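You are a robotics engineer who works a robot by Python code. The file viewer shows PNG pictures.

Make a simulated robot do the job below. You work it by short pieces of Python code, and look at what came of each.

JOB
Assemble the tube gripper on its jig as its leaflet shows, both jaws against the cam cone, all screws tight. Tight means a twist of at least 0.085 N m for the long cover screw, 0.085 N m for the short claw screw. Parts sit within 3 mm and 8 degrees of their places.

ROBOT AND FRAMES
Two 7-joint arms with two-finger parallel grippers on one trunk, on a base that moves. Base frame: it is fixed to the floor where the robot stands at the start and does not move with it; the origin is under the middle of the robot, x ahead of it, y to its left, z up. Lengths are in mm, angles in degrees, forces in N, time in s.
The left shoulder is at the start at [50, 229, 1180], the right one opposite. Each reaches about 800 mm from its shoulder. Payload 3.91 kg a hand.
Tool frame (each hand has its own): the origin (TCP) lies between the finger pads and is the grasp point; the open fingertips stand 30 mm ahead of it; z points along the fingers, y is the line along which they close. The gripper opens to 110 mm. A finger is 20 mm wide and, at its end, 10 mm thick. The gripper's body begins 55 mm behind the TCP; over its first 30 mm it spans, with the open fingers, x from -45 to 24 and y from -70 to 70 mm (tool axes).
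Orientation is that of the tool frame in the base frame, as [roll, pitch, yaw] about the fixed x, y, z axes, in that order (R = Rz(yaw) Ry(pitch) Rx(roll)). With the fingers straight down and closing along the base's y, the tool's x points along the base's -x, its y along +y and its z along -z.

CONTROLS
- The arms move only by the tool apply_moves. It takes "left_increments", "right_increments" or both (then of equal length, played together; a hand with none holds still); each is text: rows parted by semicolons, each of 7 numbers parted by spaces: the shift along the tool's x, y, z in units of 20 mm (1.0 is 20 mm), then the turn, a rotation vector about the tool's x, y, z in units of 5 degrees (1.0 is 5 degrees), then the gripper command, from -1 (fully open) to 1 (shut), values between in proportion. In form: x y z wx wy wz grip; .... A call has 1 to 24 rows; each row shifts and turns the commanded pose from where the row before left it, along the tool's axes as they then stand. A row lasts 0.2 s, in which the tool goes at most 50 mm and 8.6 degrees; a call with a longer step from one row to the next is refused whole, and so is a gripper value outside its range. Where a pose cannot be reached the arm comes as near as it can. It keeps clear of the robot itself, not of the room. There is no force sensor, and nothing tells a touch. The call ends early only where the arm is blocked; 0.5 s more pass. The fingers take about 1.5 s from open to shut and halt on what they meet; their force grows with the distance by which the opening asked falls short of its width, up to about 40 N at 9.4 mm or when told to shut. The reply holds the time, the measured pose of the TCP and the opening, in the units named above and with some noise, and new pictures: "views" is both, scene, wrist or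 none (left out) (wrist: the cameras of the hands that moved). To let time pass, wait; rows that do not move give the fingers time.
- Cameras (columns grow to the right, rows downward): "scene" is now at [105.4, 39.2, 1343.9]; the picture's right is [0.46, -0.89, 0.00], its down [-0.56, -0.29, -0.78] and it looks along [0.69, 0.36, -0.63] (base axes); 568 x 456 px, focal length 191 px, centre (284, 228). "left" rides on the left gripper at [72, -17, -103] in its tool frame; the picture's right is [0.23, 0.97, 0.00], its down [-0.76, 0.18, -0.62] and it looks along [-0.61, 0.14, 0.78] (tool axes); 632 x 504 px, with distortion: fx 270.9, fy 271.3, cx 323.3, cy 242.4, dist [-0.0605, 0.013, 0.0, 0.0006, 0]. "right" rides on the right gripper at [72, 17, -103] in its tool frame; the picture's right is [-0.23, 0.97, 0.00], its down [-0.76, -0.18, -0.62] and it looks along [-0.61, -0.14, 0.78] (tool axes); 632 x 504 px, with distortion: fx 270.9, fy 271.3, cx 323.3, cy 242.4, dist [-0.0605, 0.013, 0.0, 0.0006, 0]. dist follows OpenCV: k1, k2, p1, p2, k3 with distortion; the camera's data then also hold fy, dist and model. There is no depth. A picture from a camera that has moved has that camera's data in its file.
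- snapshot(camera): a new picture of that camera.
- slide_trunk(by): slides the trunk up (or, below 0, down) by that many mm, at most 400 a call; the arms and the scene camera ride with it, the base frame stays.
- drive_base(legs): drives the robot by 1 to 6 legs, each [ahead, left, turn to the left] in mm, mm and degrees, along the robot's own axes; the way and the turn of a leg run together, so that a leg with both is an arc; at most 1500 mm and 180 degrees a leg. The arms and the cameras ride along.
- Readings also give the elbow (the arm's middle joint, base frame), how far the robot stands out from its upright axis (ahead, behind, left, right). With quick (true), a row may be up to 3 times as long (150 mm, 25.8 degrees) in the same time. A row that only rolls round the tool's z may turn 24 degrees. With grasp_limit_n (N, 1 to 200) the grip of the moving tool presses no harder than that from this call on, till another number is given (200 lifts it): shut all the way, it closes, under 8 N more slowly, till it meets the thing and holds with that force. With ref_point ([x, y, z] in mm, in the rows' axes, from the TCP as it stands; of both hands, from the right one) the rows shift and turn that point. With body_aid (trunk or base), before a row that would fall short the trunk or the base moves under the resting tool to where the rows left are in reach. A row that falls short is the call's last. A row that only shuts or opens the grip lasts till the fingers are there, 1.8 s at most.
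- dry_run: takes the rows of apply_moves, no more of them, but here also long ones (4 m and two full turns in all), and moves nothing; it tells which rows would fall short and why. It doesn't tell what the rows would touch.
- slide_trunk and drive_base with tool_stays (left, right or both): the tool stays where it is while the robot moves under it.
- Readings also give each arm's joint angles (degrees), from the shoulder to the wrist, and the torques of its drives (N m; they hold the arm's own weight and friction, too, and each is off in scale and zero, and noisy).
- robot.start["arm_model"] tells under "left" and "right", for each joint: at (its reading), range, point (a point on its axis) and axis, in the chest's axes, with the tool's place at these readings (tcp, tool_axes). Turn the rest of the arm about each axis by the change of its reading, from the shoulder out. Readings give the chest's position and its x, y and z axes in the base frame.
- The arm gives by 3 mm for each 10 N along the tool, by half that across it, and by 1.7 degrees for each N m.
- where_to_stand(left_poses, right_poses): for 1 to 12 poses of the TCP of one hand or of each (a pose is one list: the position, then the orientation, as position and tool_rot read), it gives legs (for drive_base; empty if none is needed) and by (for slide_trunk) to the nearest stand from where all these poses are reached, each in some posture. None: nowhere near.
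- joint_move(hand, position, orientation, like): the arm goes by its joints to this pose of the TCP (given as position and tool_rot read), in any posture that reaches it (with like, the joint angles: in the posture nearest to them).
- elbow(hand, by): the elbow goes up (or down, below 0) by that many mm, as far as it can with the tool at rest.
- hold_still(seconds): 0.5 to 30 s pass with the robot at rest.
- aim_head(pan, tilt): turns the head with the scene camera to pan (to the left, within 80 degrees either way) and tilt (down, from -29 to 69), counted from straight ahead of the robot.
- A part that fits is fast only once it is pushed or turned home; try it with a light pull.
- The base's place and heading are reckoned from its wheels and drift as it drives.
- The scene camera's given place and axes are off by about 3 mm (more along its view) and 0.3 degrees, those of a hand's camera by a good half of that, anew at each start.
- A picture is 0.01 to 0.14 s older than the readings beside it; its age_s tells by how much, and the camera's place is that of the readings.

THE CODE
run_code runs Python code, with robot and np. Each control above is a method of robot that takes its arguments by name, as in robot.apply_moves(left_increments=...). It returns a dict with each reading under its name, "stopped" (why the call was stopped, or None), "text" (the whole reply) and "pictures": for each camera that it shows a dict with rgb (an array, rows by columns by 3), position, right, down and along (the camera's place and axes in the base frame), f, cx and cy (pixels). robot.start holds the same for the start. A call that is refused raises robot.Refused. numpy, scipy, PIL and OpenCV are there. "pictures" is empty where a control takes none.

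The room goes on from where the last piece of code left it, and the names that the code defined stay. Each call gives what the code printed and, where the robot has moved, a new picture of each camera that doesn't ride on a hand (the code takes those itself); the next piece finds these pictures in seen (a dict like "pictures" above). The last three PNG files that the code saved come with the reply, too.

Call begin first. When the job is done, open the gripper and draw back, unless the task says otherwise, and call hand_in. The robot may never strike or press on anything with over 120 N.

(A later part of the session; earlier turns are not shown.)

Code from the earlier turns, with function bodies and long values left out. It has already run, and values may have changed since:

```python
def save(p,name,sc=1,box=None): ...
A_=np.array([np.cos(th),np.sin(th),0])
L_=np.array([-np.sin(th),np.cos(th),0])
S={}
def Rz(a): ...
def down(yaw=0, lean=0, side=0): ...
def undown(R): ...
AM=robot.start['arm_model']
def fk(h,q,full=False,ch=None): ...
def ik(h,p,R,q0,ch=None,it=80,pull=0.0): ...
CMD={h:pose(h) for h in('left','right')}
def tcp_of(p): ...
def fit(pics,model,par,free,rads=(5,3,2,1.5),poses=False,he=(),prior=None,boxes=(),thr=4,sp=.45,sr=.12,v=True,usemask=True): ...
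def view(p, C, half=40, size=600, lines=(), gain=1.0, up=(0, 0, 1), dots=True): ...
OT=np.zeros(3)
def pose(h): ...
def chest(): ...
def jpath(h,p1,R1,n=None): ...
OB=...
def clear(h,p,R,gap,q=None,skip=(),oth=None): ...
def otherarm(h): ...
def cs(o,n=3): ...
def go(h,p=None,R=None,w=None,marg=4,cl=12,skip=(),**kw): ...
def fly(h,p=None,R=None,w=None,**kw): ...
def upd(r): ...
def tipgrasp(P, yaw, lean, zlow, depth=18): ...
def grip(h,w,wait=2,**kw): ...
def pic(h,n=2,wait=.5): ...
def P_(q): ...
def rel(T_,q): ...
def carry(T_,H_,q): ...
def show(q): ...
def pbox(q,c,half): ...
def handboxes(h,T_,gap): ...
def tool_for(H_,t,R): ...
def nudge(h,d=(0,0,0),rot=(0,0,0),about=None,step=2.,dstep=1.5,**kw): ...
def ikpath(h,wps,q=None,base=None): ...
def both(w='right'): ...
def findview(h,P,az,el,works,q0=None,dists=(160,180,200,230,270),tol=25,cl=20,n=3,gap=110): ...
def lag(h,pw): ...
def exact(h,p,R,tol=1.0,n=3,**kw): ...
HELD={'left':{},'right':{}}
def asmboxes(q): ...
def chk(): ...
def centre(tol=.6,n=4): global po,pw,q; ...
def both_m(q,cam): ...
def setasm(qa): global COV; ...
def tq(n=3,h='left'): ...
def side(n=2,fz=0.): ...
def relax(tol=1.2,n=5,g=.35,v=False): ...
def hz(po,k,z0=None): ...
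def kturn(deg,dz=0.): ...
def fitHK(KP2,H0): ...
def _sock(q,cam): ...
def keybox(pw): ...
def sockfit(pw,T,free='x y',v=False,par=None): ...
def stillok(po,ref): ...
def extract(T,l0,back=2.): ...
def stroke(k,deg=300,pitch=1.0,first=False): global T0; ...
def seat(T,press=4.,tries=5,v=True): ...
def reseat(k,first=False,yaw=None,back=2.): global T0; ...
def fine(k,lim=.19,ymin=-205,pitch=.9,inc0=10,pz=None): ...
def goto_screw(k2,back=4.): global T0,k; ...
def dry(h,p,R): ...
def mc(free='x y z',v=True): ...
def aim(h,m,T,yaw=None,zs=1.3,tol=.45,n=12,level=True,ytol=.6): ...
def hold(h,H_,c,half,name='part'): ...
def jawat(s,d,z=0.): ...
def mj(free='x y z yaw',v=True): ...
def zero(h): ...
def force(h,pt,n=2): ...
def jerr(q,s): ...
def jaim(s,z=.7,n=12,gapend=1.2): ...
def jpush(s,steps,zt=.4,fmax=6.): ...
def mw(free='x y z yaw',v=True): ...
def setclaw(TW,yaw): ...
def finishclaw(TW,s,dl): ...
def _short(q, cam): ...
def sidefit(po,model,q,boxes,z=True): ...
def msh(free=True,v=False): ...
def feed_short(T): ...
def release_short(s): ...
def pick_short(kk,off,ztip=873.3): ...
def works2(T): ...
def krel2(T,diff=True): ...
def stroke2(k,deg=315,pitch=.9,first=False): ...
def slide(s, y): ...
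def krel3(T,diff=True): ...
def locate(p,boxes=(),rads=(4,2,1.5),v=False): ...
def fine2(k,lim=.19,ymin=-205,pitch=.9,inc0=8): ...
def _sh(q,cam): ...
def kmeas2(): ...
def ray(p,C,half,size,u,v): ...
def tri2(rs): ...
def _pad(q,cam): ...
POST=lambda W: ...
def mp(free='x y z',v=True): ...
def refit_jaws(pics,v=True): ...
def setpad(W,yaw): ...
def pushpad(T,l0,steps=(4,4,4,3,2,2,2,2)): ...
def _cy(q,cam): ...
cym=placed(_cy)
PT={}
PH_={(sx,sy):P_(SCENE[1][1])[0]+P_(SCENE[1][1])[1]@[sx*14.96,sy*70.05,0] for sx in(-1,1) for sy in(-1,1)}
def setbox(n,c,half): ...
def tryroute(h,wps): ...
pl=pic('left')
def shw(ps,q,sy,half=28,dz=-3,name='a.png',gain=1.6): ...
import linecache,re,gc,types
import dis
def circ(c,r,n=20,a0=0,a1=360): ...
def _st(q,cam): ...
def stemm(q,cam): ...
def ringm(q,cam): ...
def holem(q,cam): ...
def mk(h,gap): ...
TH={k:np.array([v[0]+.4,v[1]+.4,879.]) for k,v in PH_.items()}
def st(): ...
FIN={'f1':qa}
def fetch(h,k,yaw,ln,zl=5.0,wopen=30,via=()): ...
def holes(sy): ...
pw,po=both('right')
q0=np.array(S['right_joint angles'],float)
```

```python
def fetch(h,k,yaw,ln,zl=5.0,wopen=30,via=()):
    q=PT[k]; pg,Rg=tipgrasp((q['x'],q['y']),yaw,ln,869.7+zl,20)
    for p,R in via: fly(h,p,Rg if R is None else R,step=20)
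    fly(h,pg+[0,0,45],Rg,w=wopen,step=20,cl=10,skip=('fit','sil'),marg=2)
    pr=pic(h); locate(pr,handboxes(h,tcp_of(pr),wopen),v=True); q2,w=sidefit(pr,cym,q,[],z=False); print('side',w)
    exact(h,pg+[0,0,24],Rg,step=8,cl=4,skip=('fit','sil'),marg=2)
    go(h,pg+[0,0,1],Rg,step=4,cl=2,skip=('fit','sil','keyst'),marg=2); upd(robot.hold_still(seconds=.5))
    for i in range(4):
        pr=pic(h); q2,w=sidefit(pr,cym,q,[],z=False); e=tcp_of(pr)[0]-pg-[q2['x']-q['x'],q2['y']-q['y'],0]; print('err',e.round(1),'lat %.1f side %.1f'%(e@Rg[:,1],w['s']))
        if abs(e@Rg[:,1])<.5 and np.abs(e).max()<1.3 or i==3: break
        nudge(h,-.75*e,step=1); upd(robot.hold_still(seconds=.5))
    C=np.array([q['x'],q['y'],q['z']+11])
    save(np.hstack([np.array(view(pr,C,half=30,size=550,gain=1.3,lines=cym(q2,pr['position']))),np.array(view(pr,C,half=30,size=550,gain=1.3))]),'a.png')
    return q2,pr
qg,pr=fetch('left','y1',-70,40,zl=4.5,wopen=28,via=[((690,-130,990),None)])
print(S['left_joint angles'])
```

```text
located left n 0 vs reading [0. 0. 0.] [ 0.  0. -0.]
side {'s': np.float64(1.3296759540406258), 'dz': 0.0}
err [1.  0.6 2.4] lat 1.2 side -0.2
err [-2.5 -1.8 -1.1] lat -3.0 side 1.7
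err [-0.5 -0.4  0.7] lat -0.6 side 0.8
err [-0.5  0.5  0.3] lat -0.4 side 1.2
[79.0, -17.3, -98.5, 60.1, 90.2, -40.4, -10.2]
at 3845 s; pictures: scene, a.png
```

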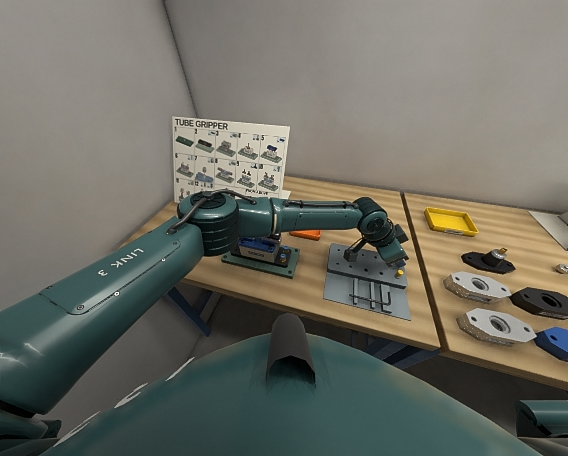

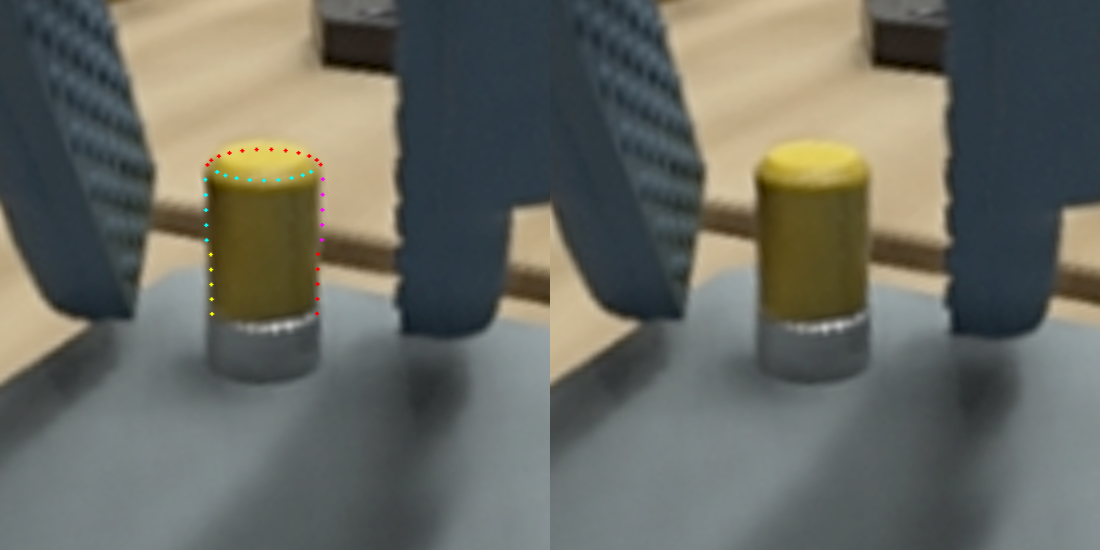

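```python
g=grip('left',0,grasp_limit_n=25); pb=pic('left'); print('gap',g)
qf=dict(qg,rx=0.,ry=0.,rs=3.8,yaw=20.); HF=rel(tcp_of(pb),qf); print(HF[0])
go('left',CMD['left'][0]+[0,0,14],step=2,cl=2,skip=('fit','keyst','rack','sil'),marg=2)
go('left',CMD['left'][0]+[0,0,30],step=6,cl=2,skip=('fit','keyst','rack','sil'),marg=2)
hold('left',HF,(0,0,8),(6.5,6.5,16),'silencer'); OB.pop('sil')
pr=pic('left'); q1=carry(tcp_of(pr),HF,qf); C=P_(q1)[0]+[0,0,7]; print(S['left_finger_gap'])
save(np.hstack([np.array(view(pr,C,half=25,size=550,gain=1.3,lines=cym(dict(q1,stem=1.),pr['position']))),np.array(view(pr,C,half=25,size=550,gain=1.3))]),'a.png')
W_=[tipgrasp(PH_[k],-90,40,879+5+dz,20)+(20,) for k in((-1,1),(1,1)) for dz in (0,20)]
Rw=down(-90,40)
fly('left',(690,-130,1010),down(-70,40),step=20); fly('left',(660,-30,1120),down(-80,35)); fly('left',(655,150,1130),down(-90,35)); fly('left',(655,275,1090),Rw)
print(S['left_joint angles'])
for az in (0,20): findview('right',(650,208,888),az,15,W_,q0=[79.3,15.9,-94.9,130.0,10.1,-98.0,91.1],n=3)
```

```text
gap 12.0
[10.59  0.04 35.1 ]
12.0
[88.3, 48.8, -73.7, 81.0, 124.8, -91.4, -68.5]
score 220 [538. 201. 980.] [52. 70.] (180, 90) 230 az 25 el 15 [  75.    2. -104.  118.   -1.  -81.   92.] fing-stack 25
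score 235 [491. 234. 985.] [49. 68.] (130, 110) 270 az 12.5 el 15 [  73.  -11. -102.  112.    4.  -92.   92.] fing-other arm 24
score 242 [501. 217. 991.] [40. 70.] (180, 90) 270 az 12.5 el 15 [  73.  -13. -103.  112.    1. -101.   96.] fing-other arm 34
score 195 [537. 211. 980.] [47. 70.] (180, 90) 230 az 20 el 15 [  74.   -3. -103.  115.   -0.  -87.   93.] fing-other arm 26
score 208 [539. 187. 980.] [60. 70.] (180, 90) 230 az 32.5 el 15 [  76.    9. -104.  123.   -2.  -72.   90.] fing-stack 22
score 214 [529. 171. 975.] [81. 68.] (130, 110) 230 az 45 el 15 [  80.   20. -105.  124.    4.  -42.   80.] fing-stack 26
at 3857 s; pictures: scene, a.png
```

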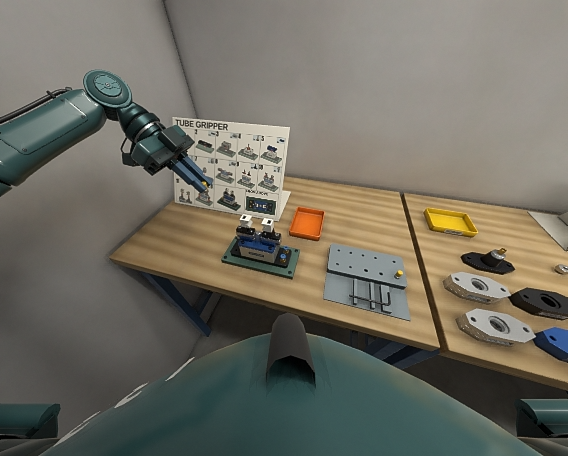

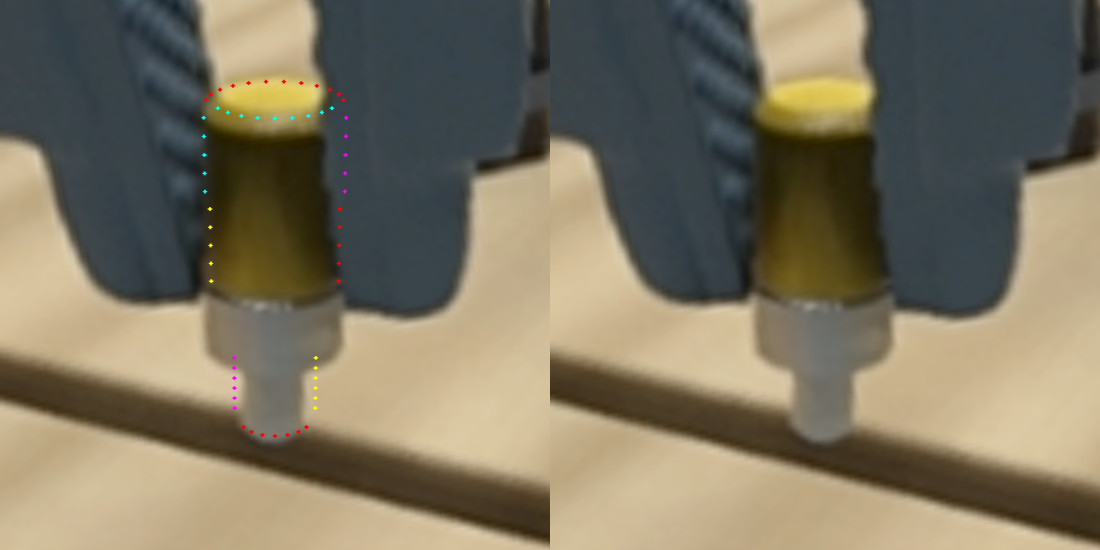

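```python
RT=[((640,-200,1060),down(60,30)),((660,-20,1045),down(58,45)),((605,70,1055),down(48,52)),((548,150,1035),down(48,66)),((535,209,982),down(47,70))]
for p,R in RT:
    fly('right',p,R,w=110,step=25); print(p,S['right_joint angles'])
po=pic('right'); locate(po,v=True); save(po,'a.png',1.5)
C=np.array([650,208,885.]); save(np.array(view(po,C,half=35,size=700,gain=1.6,lines=holes(1))),'b.png')
```

```text
Traceback (most recent call last):
  File "code49", line 6, in jpath
    q,e=ik(h,p0+(p1-p0)*s,R0_@Rot.from_rotvec(r_*s).as_matrix(),q,it=12); out.append((q,e,np.minimum(q-rg[:,0],rg[:,1]-q)))
        ~~^^^^^^^^^^^^^^^^^^^^^^^^^^^^^^^^^^^^^^^^^^^^^^^^^^^^^^^^^^^^^^
  File "code13", line 19, in ik
    pp,RR,pts,axs=fk(h,q,True,ch)
                  ~~^^^^^^^^^^^^^
  File "code13", line 13, in fk
    cp,cR=ch or chest()
                ~~~~~^^
  File "code39", line 9, in chest
    def chest(): return RT@np.array(S['chest position'],float)+OT, RT@np.array(S['chest axes'],float).T
                        ~~^~~~~~~~~~~~~~~~~~~~~~~~~~~~~~~~~~~~
ValueError: setting an array element with a sequence. The requested array has an inhomogeneous shape after 3 dimensions. The detected shape was (5, 2, 3) + inhomogeneous part.
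at 3857 s; pictures: scene
```

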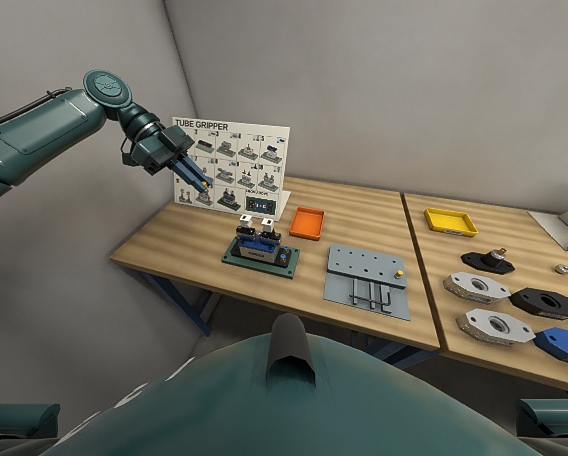

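```python
ROUTE_=RT
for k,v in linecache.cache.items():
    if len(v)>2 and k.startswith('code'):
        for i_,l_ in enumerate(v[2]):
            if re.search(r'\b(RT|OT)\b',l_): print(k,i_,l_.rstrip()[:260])
print('OT',OT)
print({k:(np.shape(v) if not isinstance(v,(str,dict,list,tuple)) else type(v)) for k,v in pr.items()})
mine=['L','C','I3','W_','Th','TH','HH','LN','LOG','HF','FIN','q0','rg','st','mk','holes','shw','holem','stemm','ringm','_st','fetch','setbox','g','w','sc','e','o','row','users','n','k','v','l','i','re','gc','dis','types','Rw','Rt','pt','Rg','pg','A2','qa','qf','qg','pa','bx','l0','ims','KEYH','mF','ln','yaw','lean','az','m','h','p','R','q','pf','wp','kh']
def names(c):
    s=set(i.argval for i in dis.get_instructions(c) if i.opname=='LOAD_GLOBAL')
    for x in c.co_consts:
        if isinstance(x,types.CodeType): s|=names(x)
    return s
for n_,f_ in list(globals().items()):
    if isinstance(f_,types.FunctionType) and f_.__code__.co_filename.startswith('code'):
        u=names(f_.__code__)&set(mine)
        if u: print(n_,f_.__code__.co_filename,u)
```

```text
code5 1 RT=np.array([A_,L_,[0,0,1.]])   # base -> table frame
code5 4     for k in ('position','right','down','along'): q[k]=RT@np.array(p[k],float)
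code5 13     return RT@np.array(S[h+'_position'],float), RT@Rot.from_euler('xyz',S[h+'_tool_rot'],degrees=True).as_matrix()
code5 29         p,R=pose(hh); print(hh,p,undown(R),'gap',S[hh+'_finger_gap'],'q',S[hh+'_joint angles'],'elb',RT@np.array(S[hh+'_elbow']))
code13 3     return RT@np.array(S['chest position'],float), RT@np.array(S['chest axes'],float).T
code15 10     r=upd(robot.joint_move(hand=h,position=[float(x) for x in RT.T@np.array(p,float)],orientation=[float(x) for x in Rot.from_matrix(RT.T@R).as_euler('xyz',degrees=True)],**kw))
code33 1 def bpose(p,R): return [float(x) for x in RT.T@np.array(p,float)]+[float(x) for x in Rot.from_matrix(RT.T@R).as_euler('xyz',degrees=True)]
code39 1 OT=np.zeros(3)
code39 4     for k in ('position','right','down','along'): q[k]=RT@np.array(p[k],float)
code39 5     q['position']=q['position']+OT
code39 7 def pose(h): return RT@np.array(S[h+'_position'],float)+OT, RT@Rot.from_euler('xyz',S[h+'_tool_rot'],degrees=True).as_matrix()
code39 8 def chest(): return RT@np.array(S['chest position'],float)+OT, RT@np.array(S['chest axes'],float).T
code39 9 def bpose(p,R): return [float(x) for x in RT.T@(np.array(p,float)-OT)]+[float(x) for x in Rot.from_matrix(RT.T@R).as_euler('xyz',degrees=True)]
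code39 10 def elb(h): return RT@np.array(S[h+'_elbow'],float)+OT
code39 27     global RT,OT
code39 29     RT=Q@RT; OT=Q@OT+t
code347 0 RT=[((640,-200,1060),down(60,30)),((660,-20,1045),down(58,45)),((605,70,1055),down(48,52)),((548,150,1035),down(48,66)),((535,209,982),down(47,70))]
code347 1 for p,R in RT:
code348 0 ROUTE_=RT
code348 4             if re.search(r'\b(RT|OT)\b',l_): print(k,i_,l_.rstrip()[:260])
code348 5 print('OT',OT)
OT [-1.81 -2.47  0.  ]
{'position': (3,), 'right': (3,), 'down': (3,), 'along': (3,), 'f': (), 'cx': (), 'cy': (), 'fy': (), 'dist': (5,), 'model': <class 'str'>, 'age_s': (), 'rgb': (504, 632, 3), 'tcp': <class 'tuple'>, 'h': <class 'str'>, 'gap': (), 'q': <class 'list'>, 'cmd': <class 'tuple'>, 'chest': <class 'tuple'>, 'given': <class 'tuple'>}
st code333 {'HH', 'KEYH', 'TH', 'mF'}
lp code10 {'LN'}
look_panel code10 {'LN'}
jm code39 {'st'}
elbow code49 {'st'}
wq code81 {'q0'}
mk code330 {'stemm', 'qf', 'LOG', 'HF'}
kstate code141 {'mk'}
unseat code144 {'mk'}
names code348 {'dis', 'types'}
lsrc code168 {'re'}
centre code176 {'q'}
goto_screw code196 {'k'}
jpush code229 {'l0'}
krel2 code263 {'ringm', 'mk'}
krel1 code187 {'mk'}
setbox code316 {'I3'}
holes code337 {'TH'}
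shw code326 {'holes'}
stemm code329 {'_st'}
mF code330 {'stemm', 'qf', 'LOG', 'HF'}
at 3857 s; pictures: none, as the robot has not moved
```

```python
ax_=np.array(S['chest axes'],float).T
cands=[x['chest'][1]@np.linalg.inv(ax_) for x in (pr,pb,pw,po,pl)]
print([round(float(np.degrees(np.arctan2(c_[1,0],c_[0,0]))),4) for c_ in cands],[round(float(np.linalg.det(c_)),6) for c_ in cands])
RT=Rz(np.median([np.degrees(np.arctan2(c_[1,0],c_[0,0])) for c_ in cands]))
for h_ in('left','right'): print(h_,pose(h_)[0].round(1),CMD[h_][0].round(1),undown(pose(h_)[1]),undown(CMD[h_][1]))
print(chest()[0],pr['chest'][0])
st2=st; mk2=mk
import ast
def olddef(name,before=315):
    last=None
    for k_,v_ in linecache.cache.items():
        if k_.startswith('code') and k_[4:].isdigit() and int(k_[4:])<before and len(v_)>2:
            try: t_=ast.parse(''.join(v_[2]))
            except Exception: continue
            for nd in t_.body:
                if isinstance(nd,ast.FunctionDef) and nd.name==name and (last is None or int(k_[4:])>=last[0]): last=(int(k_[4:]),ast.unparse(nd))
    return last
for nm in('st','mk','ringm','holes','shw','stemm','holem','fetch','setbox','names'):
    d_=olddef(nm); print(nm,d_ and (d_[0],d_[1][:200]))
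for nm in('st','mk','ringm'):
    d_=olddef(nm)
    if d_: exec(d_[1],globals())
```

```text
[-16.2803, -16.2803, -16.2803, -16.2803, -16.2803] [0.99983, 0.99983, 0.99983, 0.99983, 0.99983]
left [ 653.9  275.1 1088.7] [ 654.6  275.  1089.5] [-89.98  40.2   -0.3 ] [-89.99  40.07  -0.1 ]
right [ 600.9 -429.8 1070.2] [ 600. -430. 1070.] [54.72 15.    0.2 ] [55. 15. -0.]
[ 230.51  -47.4  1161.2 ] [ 230.47  -46.46 1160.7 ]
st (39, "def st(h=None):\n    for hh in [h] if h else ['left', 'right']:\n        p, R = pose(hh)\n        print(hh, p, undown(R), 'gap', S[hh + '_finger_gap'], 'q', S[hh + '_joint angles'], 'elb', elb(hh).round(")
mk (139, "def mk(free='x y z', hid=0, v=True):\n    return measure('left', key2m, dict(KEY, hid=hid), HK, [3, 3, 45], [0, 0, 45], 5, free=free, rads=(2.5, 1.5), v=v)")
ringm None
holes None
shw None
stemm None
holem None
fetch None
setbox None
names None
at 3857 s; pictures: none, as the robot has not moved
```

```python
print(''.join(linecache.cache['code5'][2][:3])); print(A_,L_,np.linalg.det(np.array([A_,L_,[0,0,1.]])))
print(S['chest axes'],S['chest position'],S.get('robot x, y, heading')); print(pr['chest'][1]); print(cands[0])
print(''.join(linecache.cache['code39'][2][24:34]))
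```

```text
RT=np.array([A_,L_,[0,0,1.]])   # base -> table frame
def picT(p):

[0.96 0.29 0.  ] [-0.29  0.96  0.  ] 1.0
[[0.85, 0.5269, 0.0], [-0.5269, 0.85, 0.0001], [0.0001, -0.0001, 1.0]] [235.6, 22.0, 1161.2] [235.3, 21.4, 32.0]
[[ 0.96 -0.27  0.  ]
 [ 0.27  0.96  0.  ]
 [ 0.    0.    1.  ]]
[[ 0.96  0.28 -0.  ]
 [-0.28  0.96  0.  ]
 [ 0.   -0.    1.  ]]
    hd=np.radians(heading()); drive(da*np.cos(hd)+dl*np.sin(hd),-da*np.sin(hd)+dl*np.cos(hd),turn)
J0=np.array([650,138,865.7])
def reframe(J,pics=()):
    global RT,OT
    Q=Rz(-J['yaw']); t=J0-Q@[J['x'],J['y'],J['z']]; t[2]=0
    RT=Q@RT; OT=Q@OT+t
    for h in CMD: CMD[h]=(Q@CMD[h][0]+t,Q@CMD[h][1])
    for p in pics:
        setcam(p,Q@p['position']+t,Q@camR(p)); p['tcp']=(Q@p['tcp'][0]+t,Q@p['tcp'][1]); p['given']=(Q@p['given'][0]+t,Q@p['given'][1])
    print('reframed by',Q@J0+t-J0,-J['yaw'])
at 3857 s; pictures: none, as the robot has not moved
```

```python
LOG=[]
def mk2(h,gap):
    def m():
        pw,po=both(h); q=carry(tcp_of(pw),HF,qf); bx=[pbox(q,(0,0,7),(8,8,16))]; hb=handboxes(h,tcp_of(pw),gap)
        locate(pw,bx+hb); locate(po,bx+hb); q=carry(tcp_of(pw),HF,qf)
        q2,w=sidefit(po,stemm,q,[],z=False); LOG.append(round(float(w['s']),2))
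        return q2,pw,po
    return m
for p_,R_ in ROUTE_:
    fly('right',p_,R_,w=110,step=25); print(p_,S['right_joint angles'])
po=pic('right'); locate(po,v=True); save(po,'a.png',1.5)
C=np.array([650,208,885.]); save(np.array(view(po,C,half=35,size=700,gain=1.6,lines=holes(1))),'b.png')
```

```text
(640, -200, 1060) [85.2, 87.6, -69.9, 137.1, 98.0, -70.6, 6.2]
(660, -20, 1045) [81.5, 54.0, -76.7, 133.5, 62.5, -62.5, 41.6]
(605, 70, 1055) [80.7, 27.8, -80.6, 135.3, 37.6, -83.5, 72.7]
(548, 150, 1035) [75.5, 8.8, -92.1, 130.0, 10.2, -90.6, 83.8]
(535, 209, 982) [69.5, -1.8, -100.6, 115.2, -2.6, -87.6, 89.0]
located right n 378 vs reading [ 1.69 -0.46 -0.2 ] [-0.11 -0.05  0.06]
at 3872 s; pictures: scene, a.png, b.png
```

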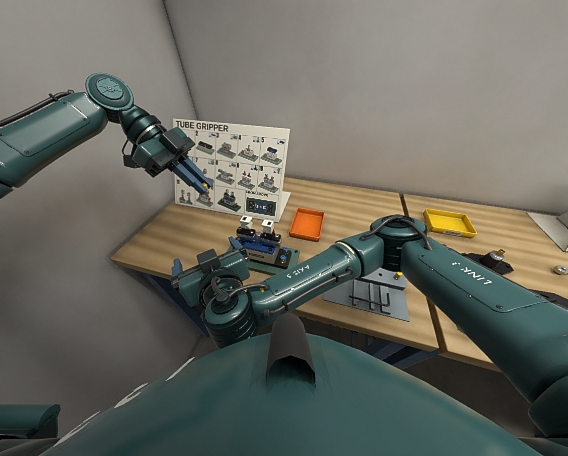

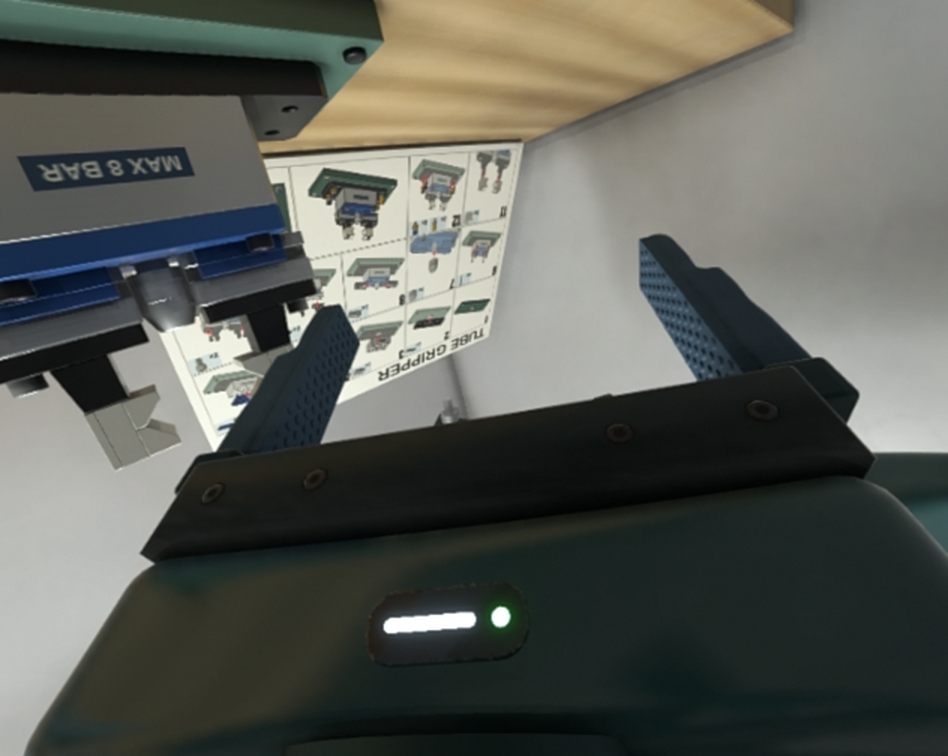

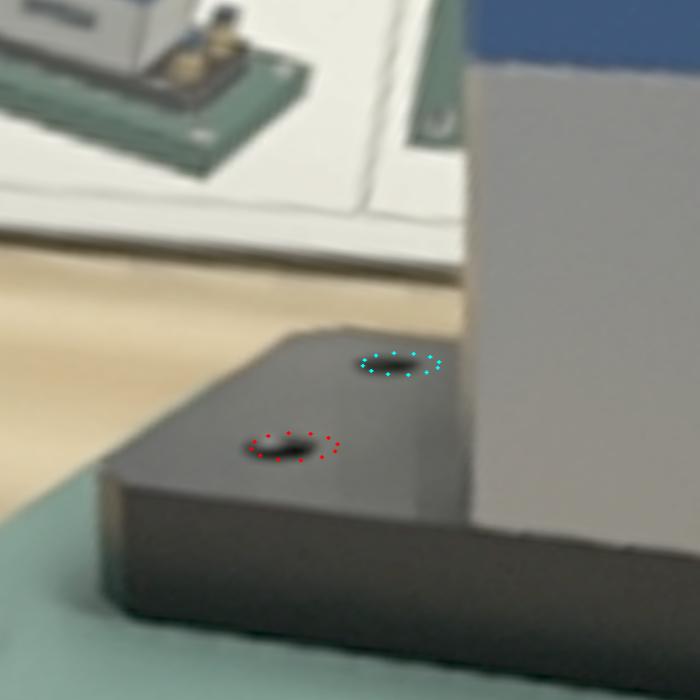

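```python
HH='left'; KEYH=(1,1); Th=TH[KEYH]; qf['rs']=2.9
pt,Rt=tool_for(HF,Th+[0,22,18],Rz(0)); print(pt,undown(Rt))
fly('left',pt+[0,35,50],Rt,step=20); fly('left',pt+[0,15,8],Rt,step=12,cl=8); fly('left',pt,Rt,step=6,cl=6)
pw,po=both('left'); q1=carry(tcp_of(pw),HF,qf); bx=[pbox(q1,(0,0,7),(8,8,16))]
locate(pw,bx+handboxes('left',tcp_of(pw),12),v=True); locate(po,bx+handboxes('left',tcp_of(pw),12),v=True)
q1=carry(tcp_of(pw),HF,qf); print(show(q1))
q2=fit([pw,po],stemm,q1,'x y z rs',rads=(3,2,1.2),thr=2,v=True)
def holes(sy): return [circ(TH[(sx,sy)],3.4 if sy>0 else 4.15,12) for sx in(-1,1)]
shw([pw,po],q2,1,half=36,gain=1.3)
```

```text
[666.34 244.88 930.63] [-89.82  40.24  -0.1 ]
located left n 144 vs reading [ 1.33 -0.4  -0.67] [ 0.04 -0.08  0.11]
located right n 398 vs reading [ 1.45 -0.16 -0.53] [-0.08  0.04  0.09]
x 667.13 y 229.48 z 897.10 yaw 0.35 rx 0.10 ry -0.08
x=667.10(0.11) y=231.12(0.18) z=897.20(0.17) rs=2.90(0.10) | n [21, 21] med px [0.18 0.38]
at 3878 s; pictures: scene, a.png
```

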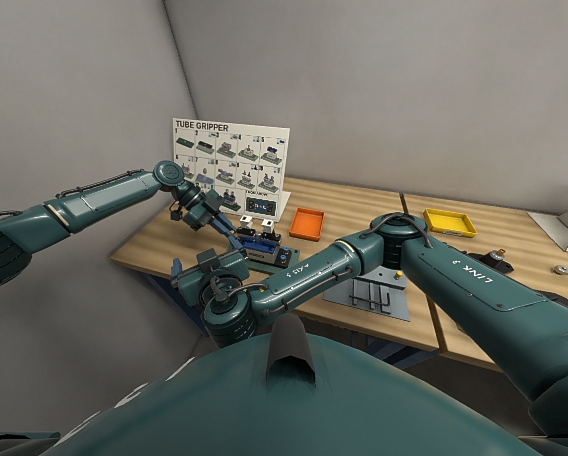

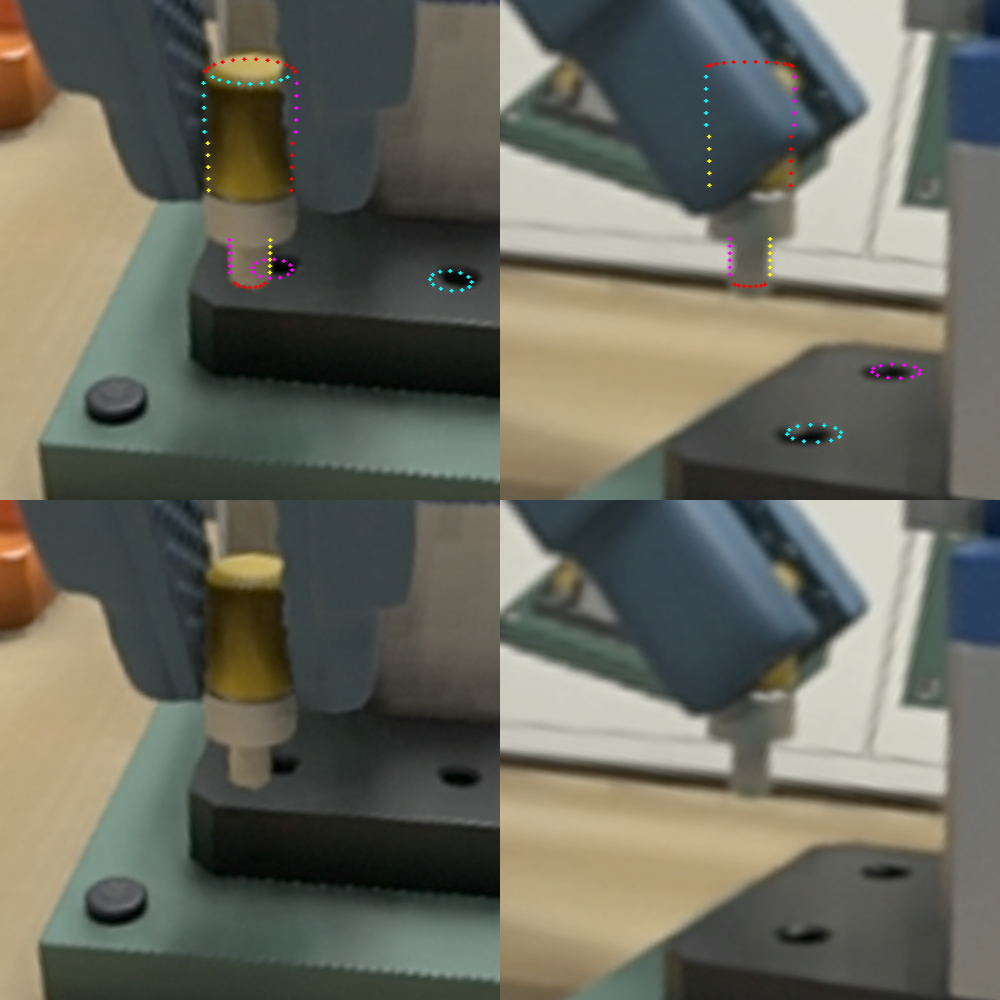

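```python
def hol2(q,cam): return [circ((q['x']+sx*15,q['y']-sx*.1,q['z']),q['r'],16) for sx in(-1,1)]
wh=fit([pw,po],hol2,dict(x=650.2,y=209.4,z=879.,r=3.4),'x y r',rads=(2,1.2),thr=2,v=True,boxes=[pbox(q2,(0,0,-4),(3.2,3.2,4.5))])
for sx in(-1,1): TH[(sx,1)]=np.array([wh['x']+sx*15,wh['y']-sx*.1,879.])
shw([pw,po],q2,1,half=36,gain=1.3,name='b.png')
q2['z']-=.5; qf=dict(q2); HF=rel(tcp_of(pw),q2); print(HF[0])
LOG=[]; mF=mk2('left',12)
e_=P_(q2)[0]-TH[KEYH]; nudge('left',(-e_[0]*.8,-e_[1]+3,-3.5),step=3)
q,pw,po=aim('left',mF,TH[KEYH]+[0,0,8],zs=1.7,tol=.4,level=False,n=12); print(LOG, 'lag',lag('left',pw))
shw([pw,po],q,1,half=20,gain=1.5)
```

```text
x=650.17(0.26) y=209.44(0.18) r=3.18(0.15) | n [14, 32] med px [0.53 0.16]
[12.1   0.03 34.35]
aim [1.4 1.8 5.5] [-0.1  1.   4.4] [ 0.4 -0.7  3.4] [-0.6  0.4  2.2] [-0.5  0.3  1.4] [-0.5  0.4  1.5] [-0.5  0.4  1.4] [-0.5  0.4  1.4] [-0.5  0.5  1.5] [ 0.8 -0.5  2.3] [ 0.7 -0.3  2.2] [0.6 0.5 0.7]
[0.29, 0.65, -0.04, 0.43, 0.12, 0.18, 0.14, 0.17, 0.22, 0.26, 0.33, -0.48] lag -0.4432740227287013
at 3891 s; pictures: scene, b.png, a.png
```

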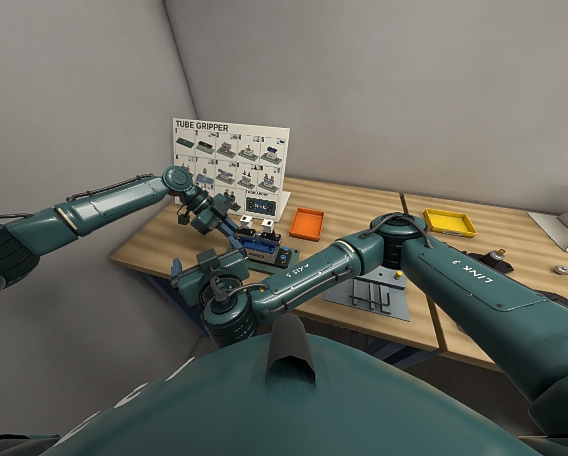

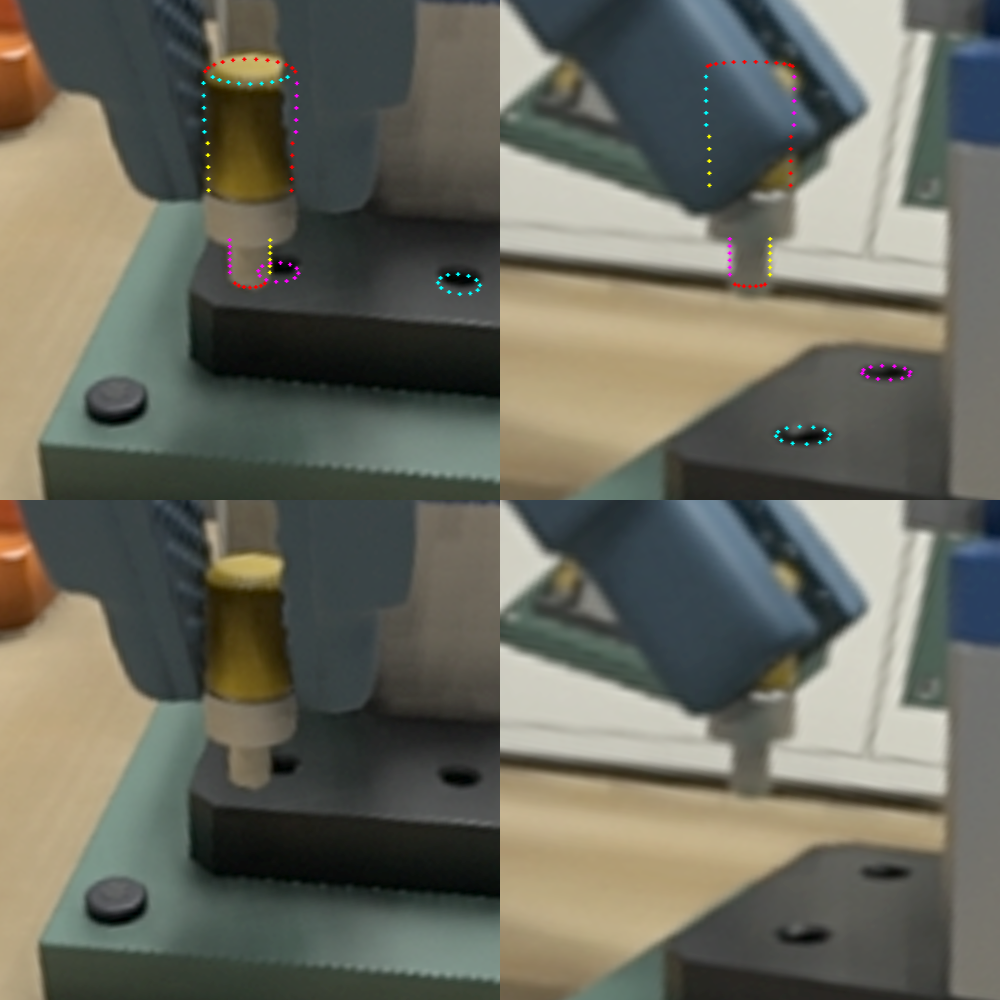

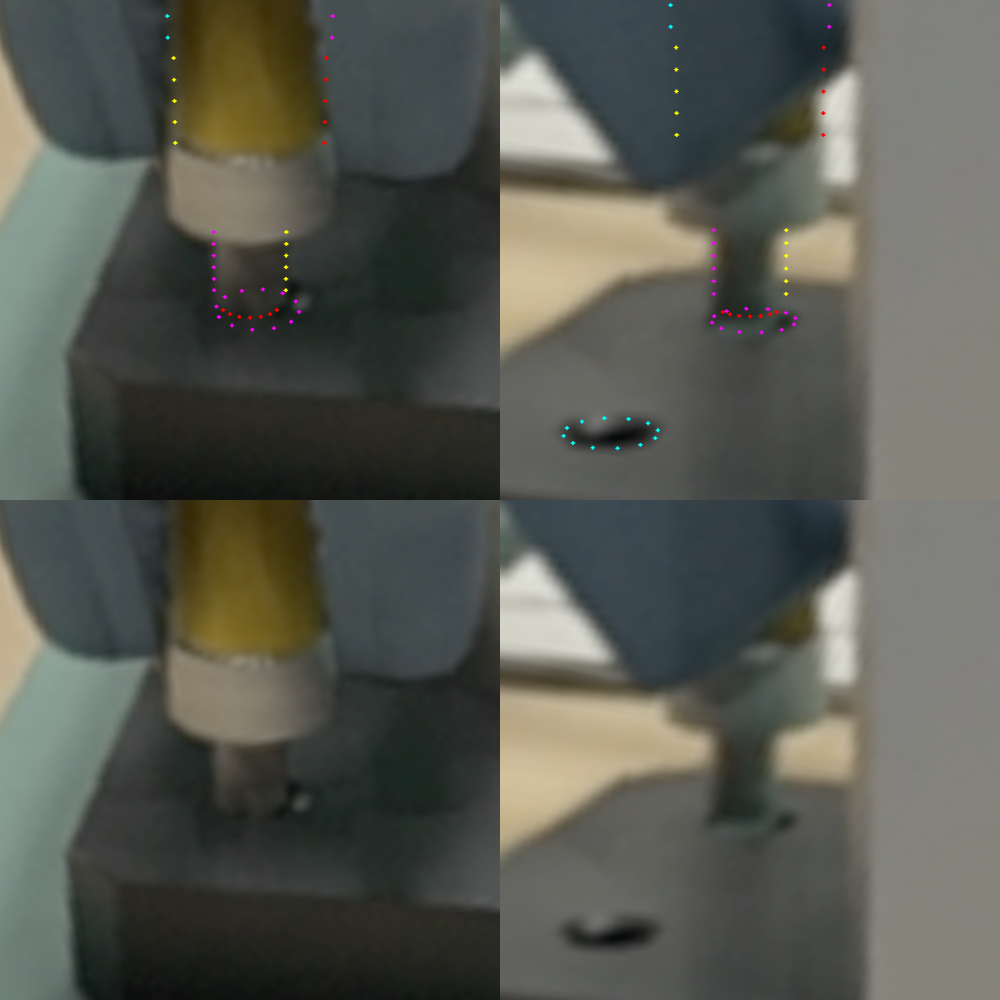

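```python
nudge('left',(-1.0,-1.0,.3),step=1); q,pw,po=st2()
shw([pw,po],q,1,half=16,gain=1.8,dz=-5)
```

```text
[ 0.2 -1.1  8.6] lag -0.8 12.0
at 3892 s; pictures: scene, a.png
```

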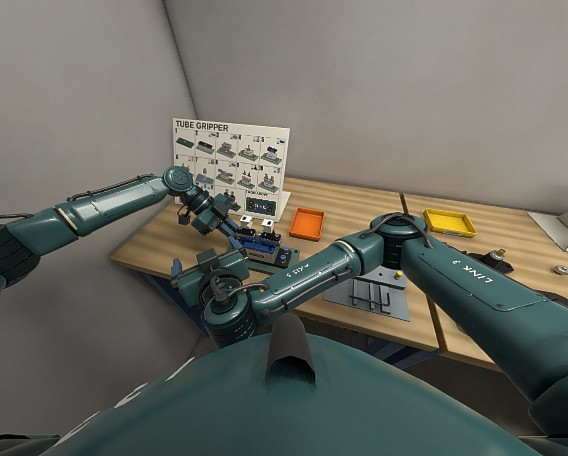

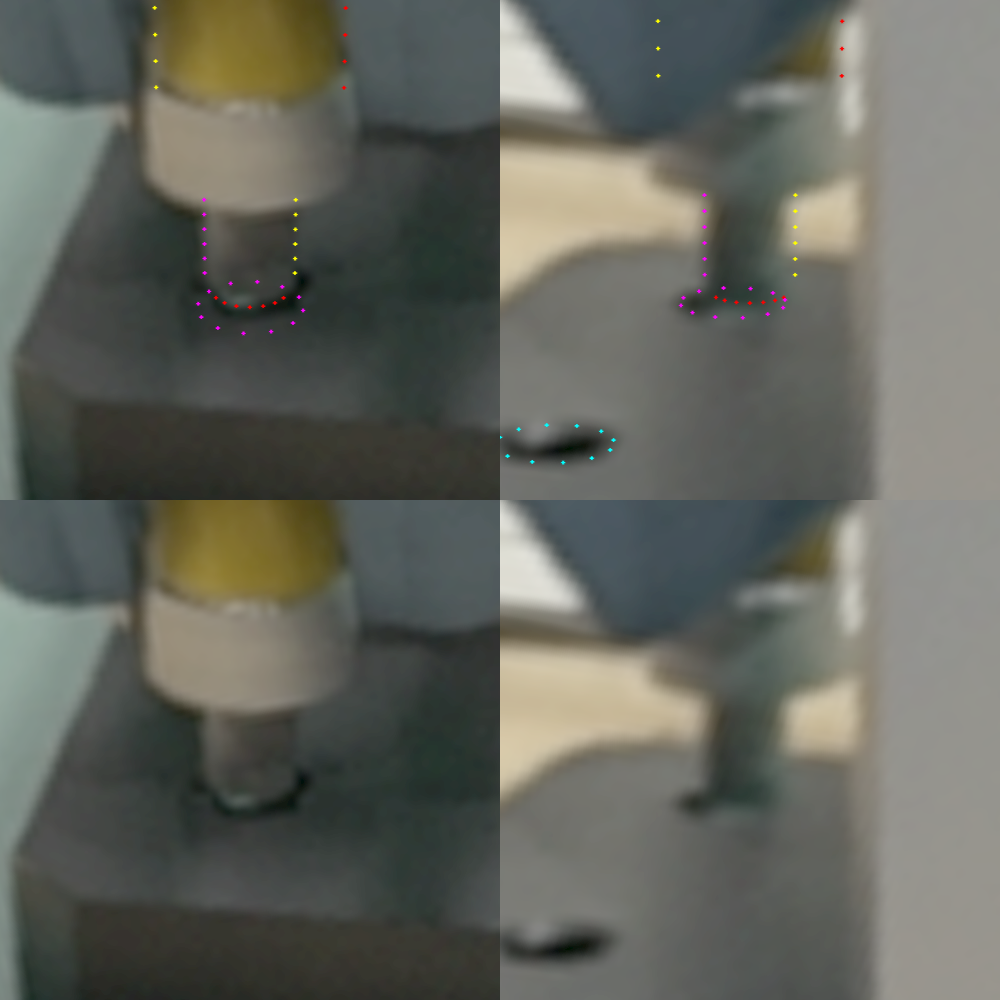

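```python
nudge('left',(0,.7,-.3),step=1); q,pw,po=st2()
for i in range(5):
    nudge('left',(0,0,-1),step=1); q,pw,po=st2()
    if lag('left',pw)>2.2: break
shw([pw,po],q,1,half=16,gain=1.8,dz=-2)
```

```text
[ 0.2 -1.1  8.6] lag -0.5 12.0
[-0.1 -0.7  7.8] lag -0.3 12.0
[-0.4  0.1  5.1] lag -1.9 12.0
[-0.3  0.1  5.1] lag -1.0 12.0
[-0.4  0.4  3.3] lag -1.9 12.0
[-0.4  0.3  2.2] lag -2.0 12.0
at 3898 s; pictures: scene, a.png
```

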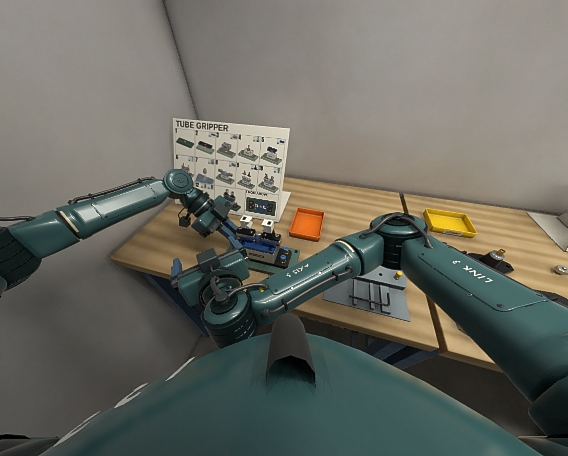

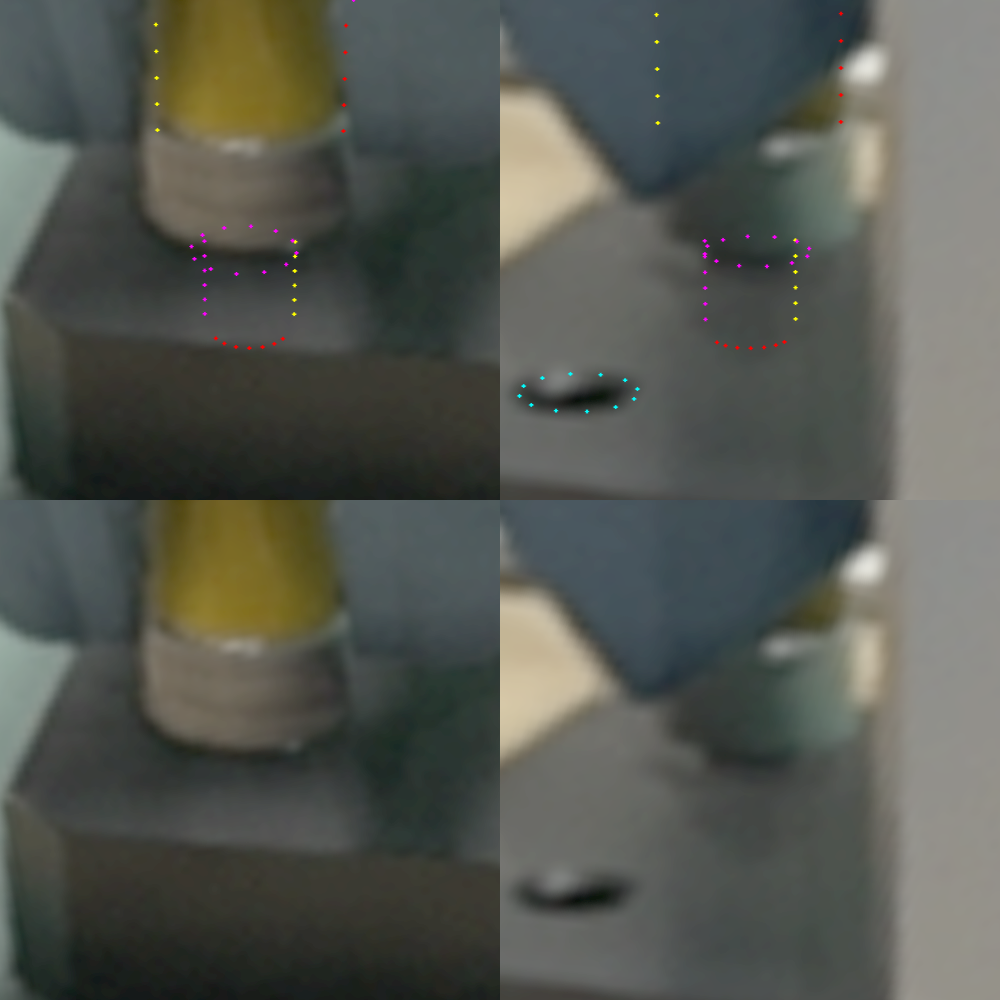

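```python
for i in range(8):
    nudge('left',(0,0,-1),step=1); q,pw,po=st2()
    if lag('left',pw)>2.8: break
shw([pw,po],q,1,half=20,gain=1.8,dz=7)
```

```text
[-0.2  0.9  2.1] lag -1.0 12.0
[0.1 0.4 1.7] lag -0.4 12.0
[ 0.8 -1.3  1.2] lag 0.0 12.0
[ 0.7 -0.9  0.4] lag 0.3 12.0
[ 0.7 -1.   0.4] lag 1.2 12.0
[ 0.5 -0.6  0.4] lag 2.3 12.0
[ 0.7 -1.   0.4] lag 3.3 12.0
at 3905 s; pictures: scene, a.png
```

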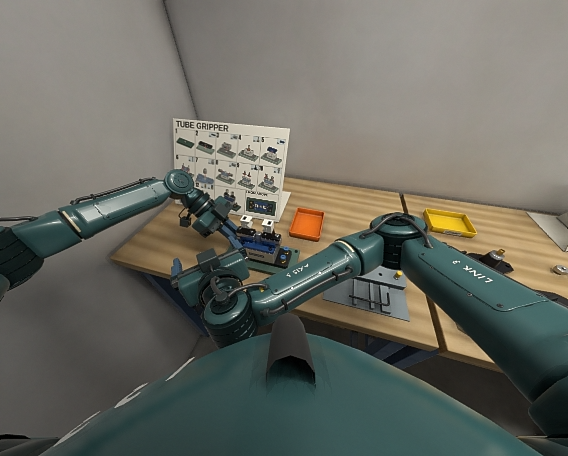

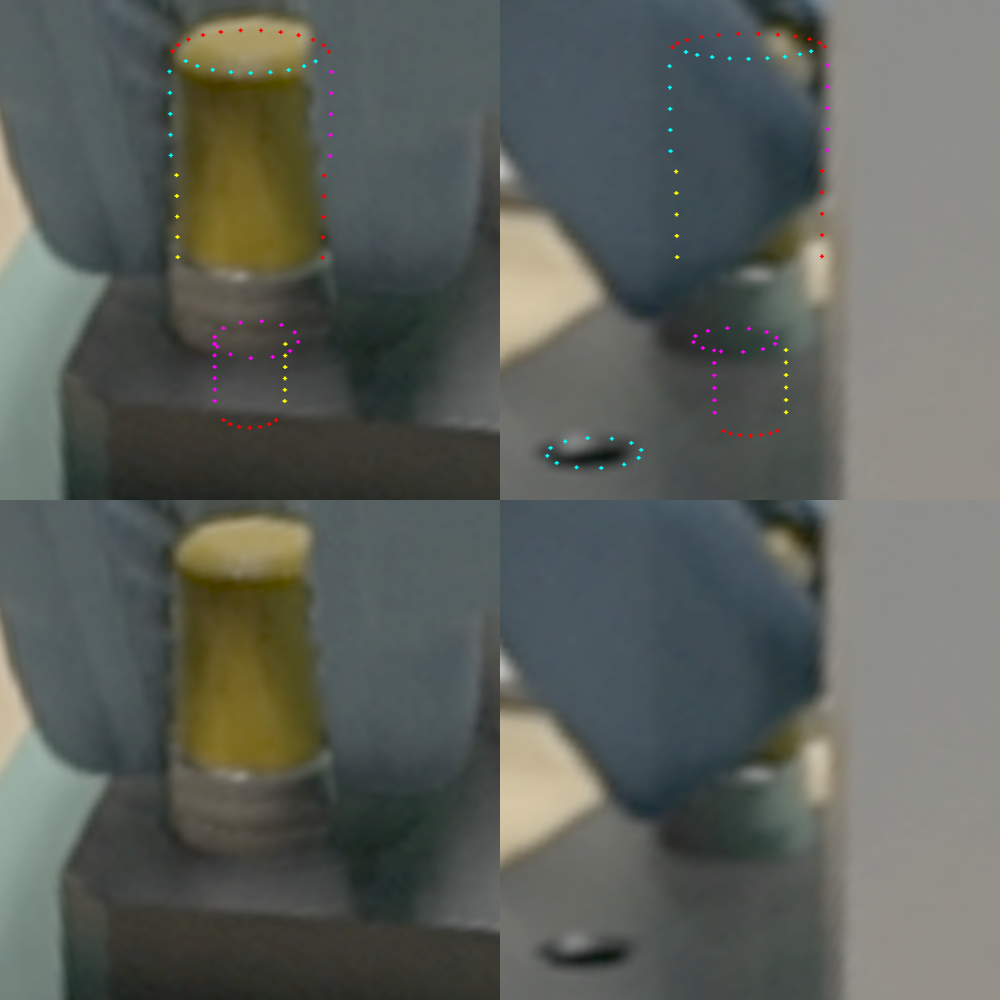

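```python
nudge('left',(0,0,-1),step=1); q,pw,po=st2()
nudge('left',(0,0,4.5),step=1.5); q,pw,po=st2()
grip('left',20); HELD['left'].clear()
nudge('left',(0,9,6),step=3); nudge('left',(0,28,14),step=6)
grip('left',44)
pw,po=both('left'); locate(pw,handboxes('left',tcp_of(pw),44)); locate(po,handboxes('left',tcp_of(pw),44))
qa=dict(PT['y1'],x=TH[KEYH][0],y=TH[KEYH][1],z=879.,stem=0.)
FIN['y1']=fit([pw,po],cym,qa,'x y z',rads=(2,1.2),thr=2,v=True,boxes=handboxes('left',tcp_of(pw),44)[:2])
wh=fit([pw,po],holem,dict(x=TH[(-1,1)][0],y=TH[(-1,1)][1],r=3.2),'x y',rads=(2,1.2),thr=2,v=True)
setbox('fin3',(665.3,209,891),(6.8,6.8,12.5))
C=np.array([652,209,888.])
save(np.vstack([np.hstack([np.array(view(p,C,half=32,size=500,gain=1.4,lines=(cym(FIN['y1'],p['position'])+holes(1) if l_ else ()))) for p in (pw,po)]) for l_ in(1,0)]),'a.png')
```

```text
[ 0.8 -0.9  0.4] lag 4.3 12.0
[ 0.7 -1.1  0.4] lag -0.2 12.0
x=665.63(0.13) y=209.63(0.14) z=879.60(0.11) | n [41, 37] med px [0.38 0.26]
x=634.57(0.28) y=209.33(0.28) | n [10, 16] med px [0.47 0.53]
at 3913 s; pictures: scene, a.png
```

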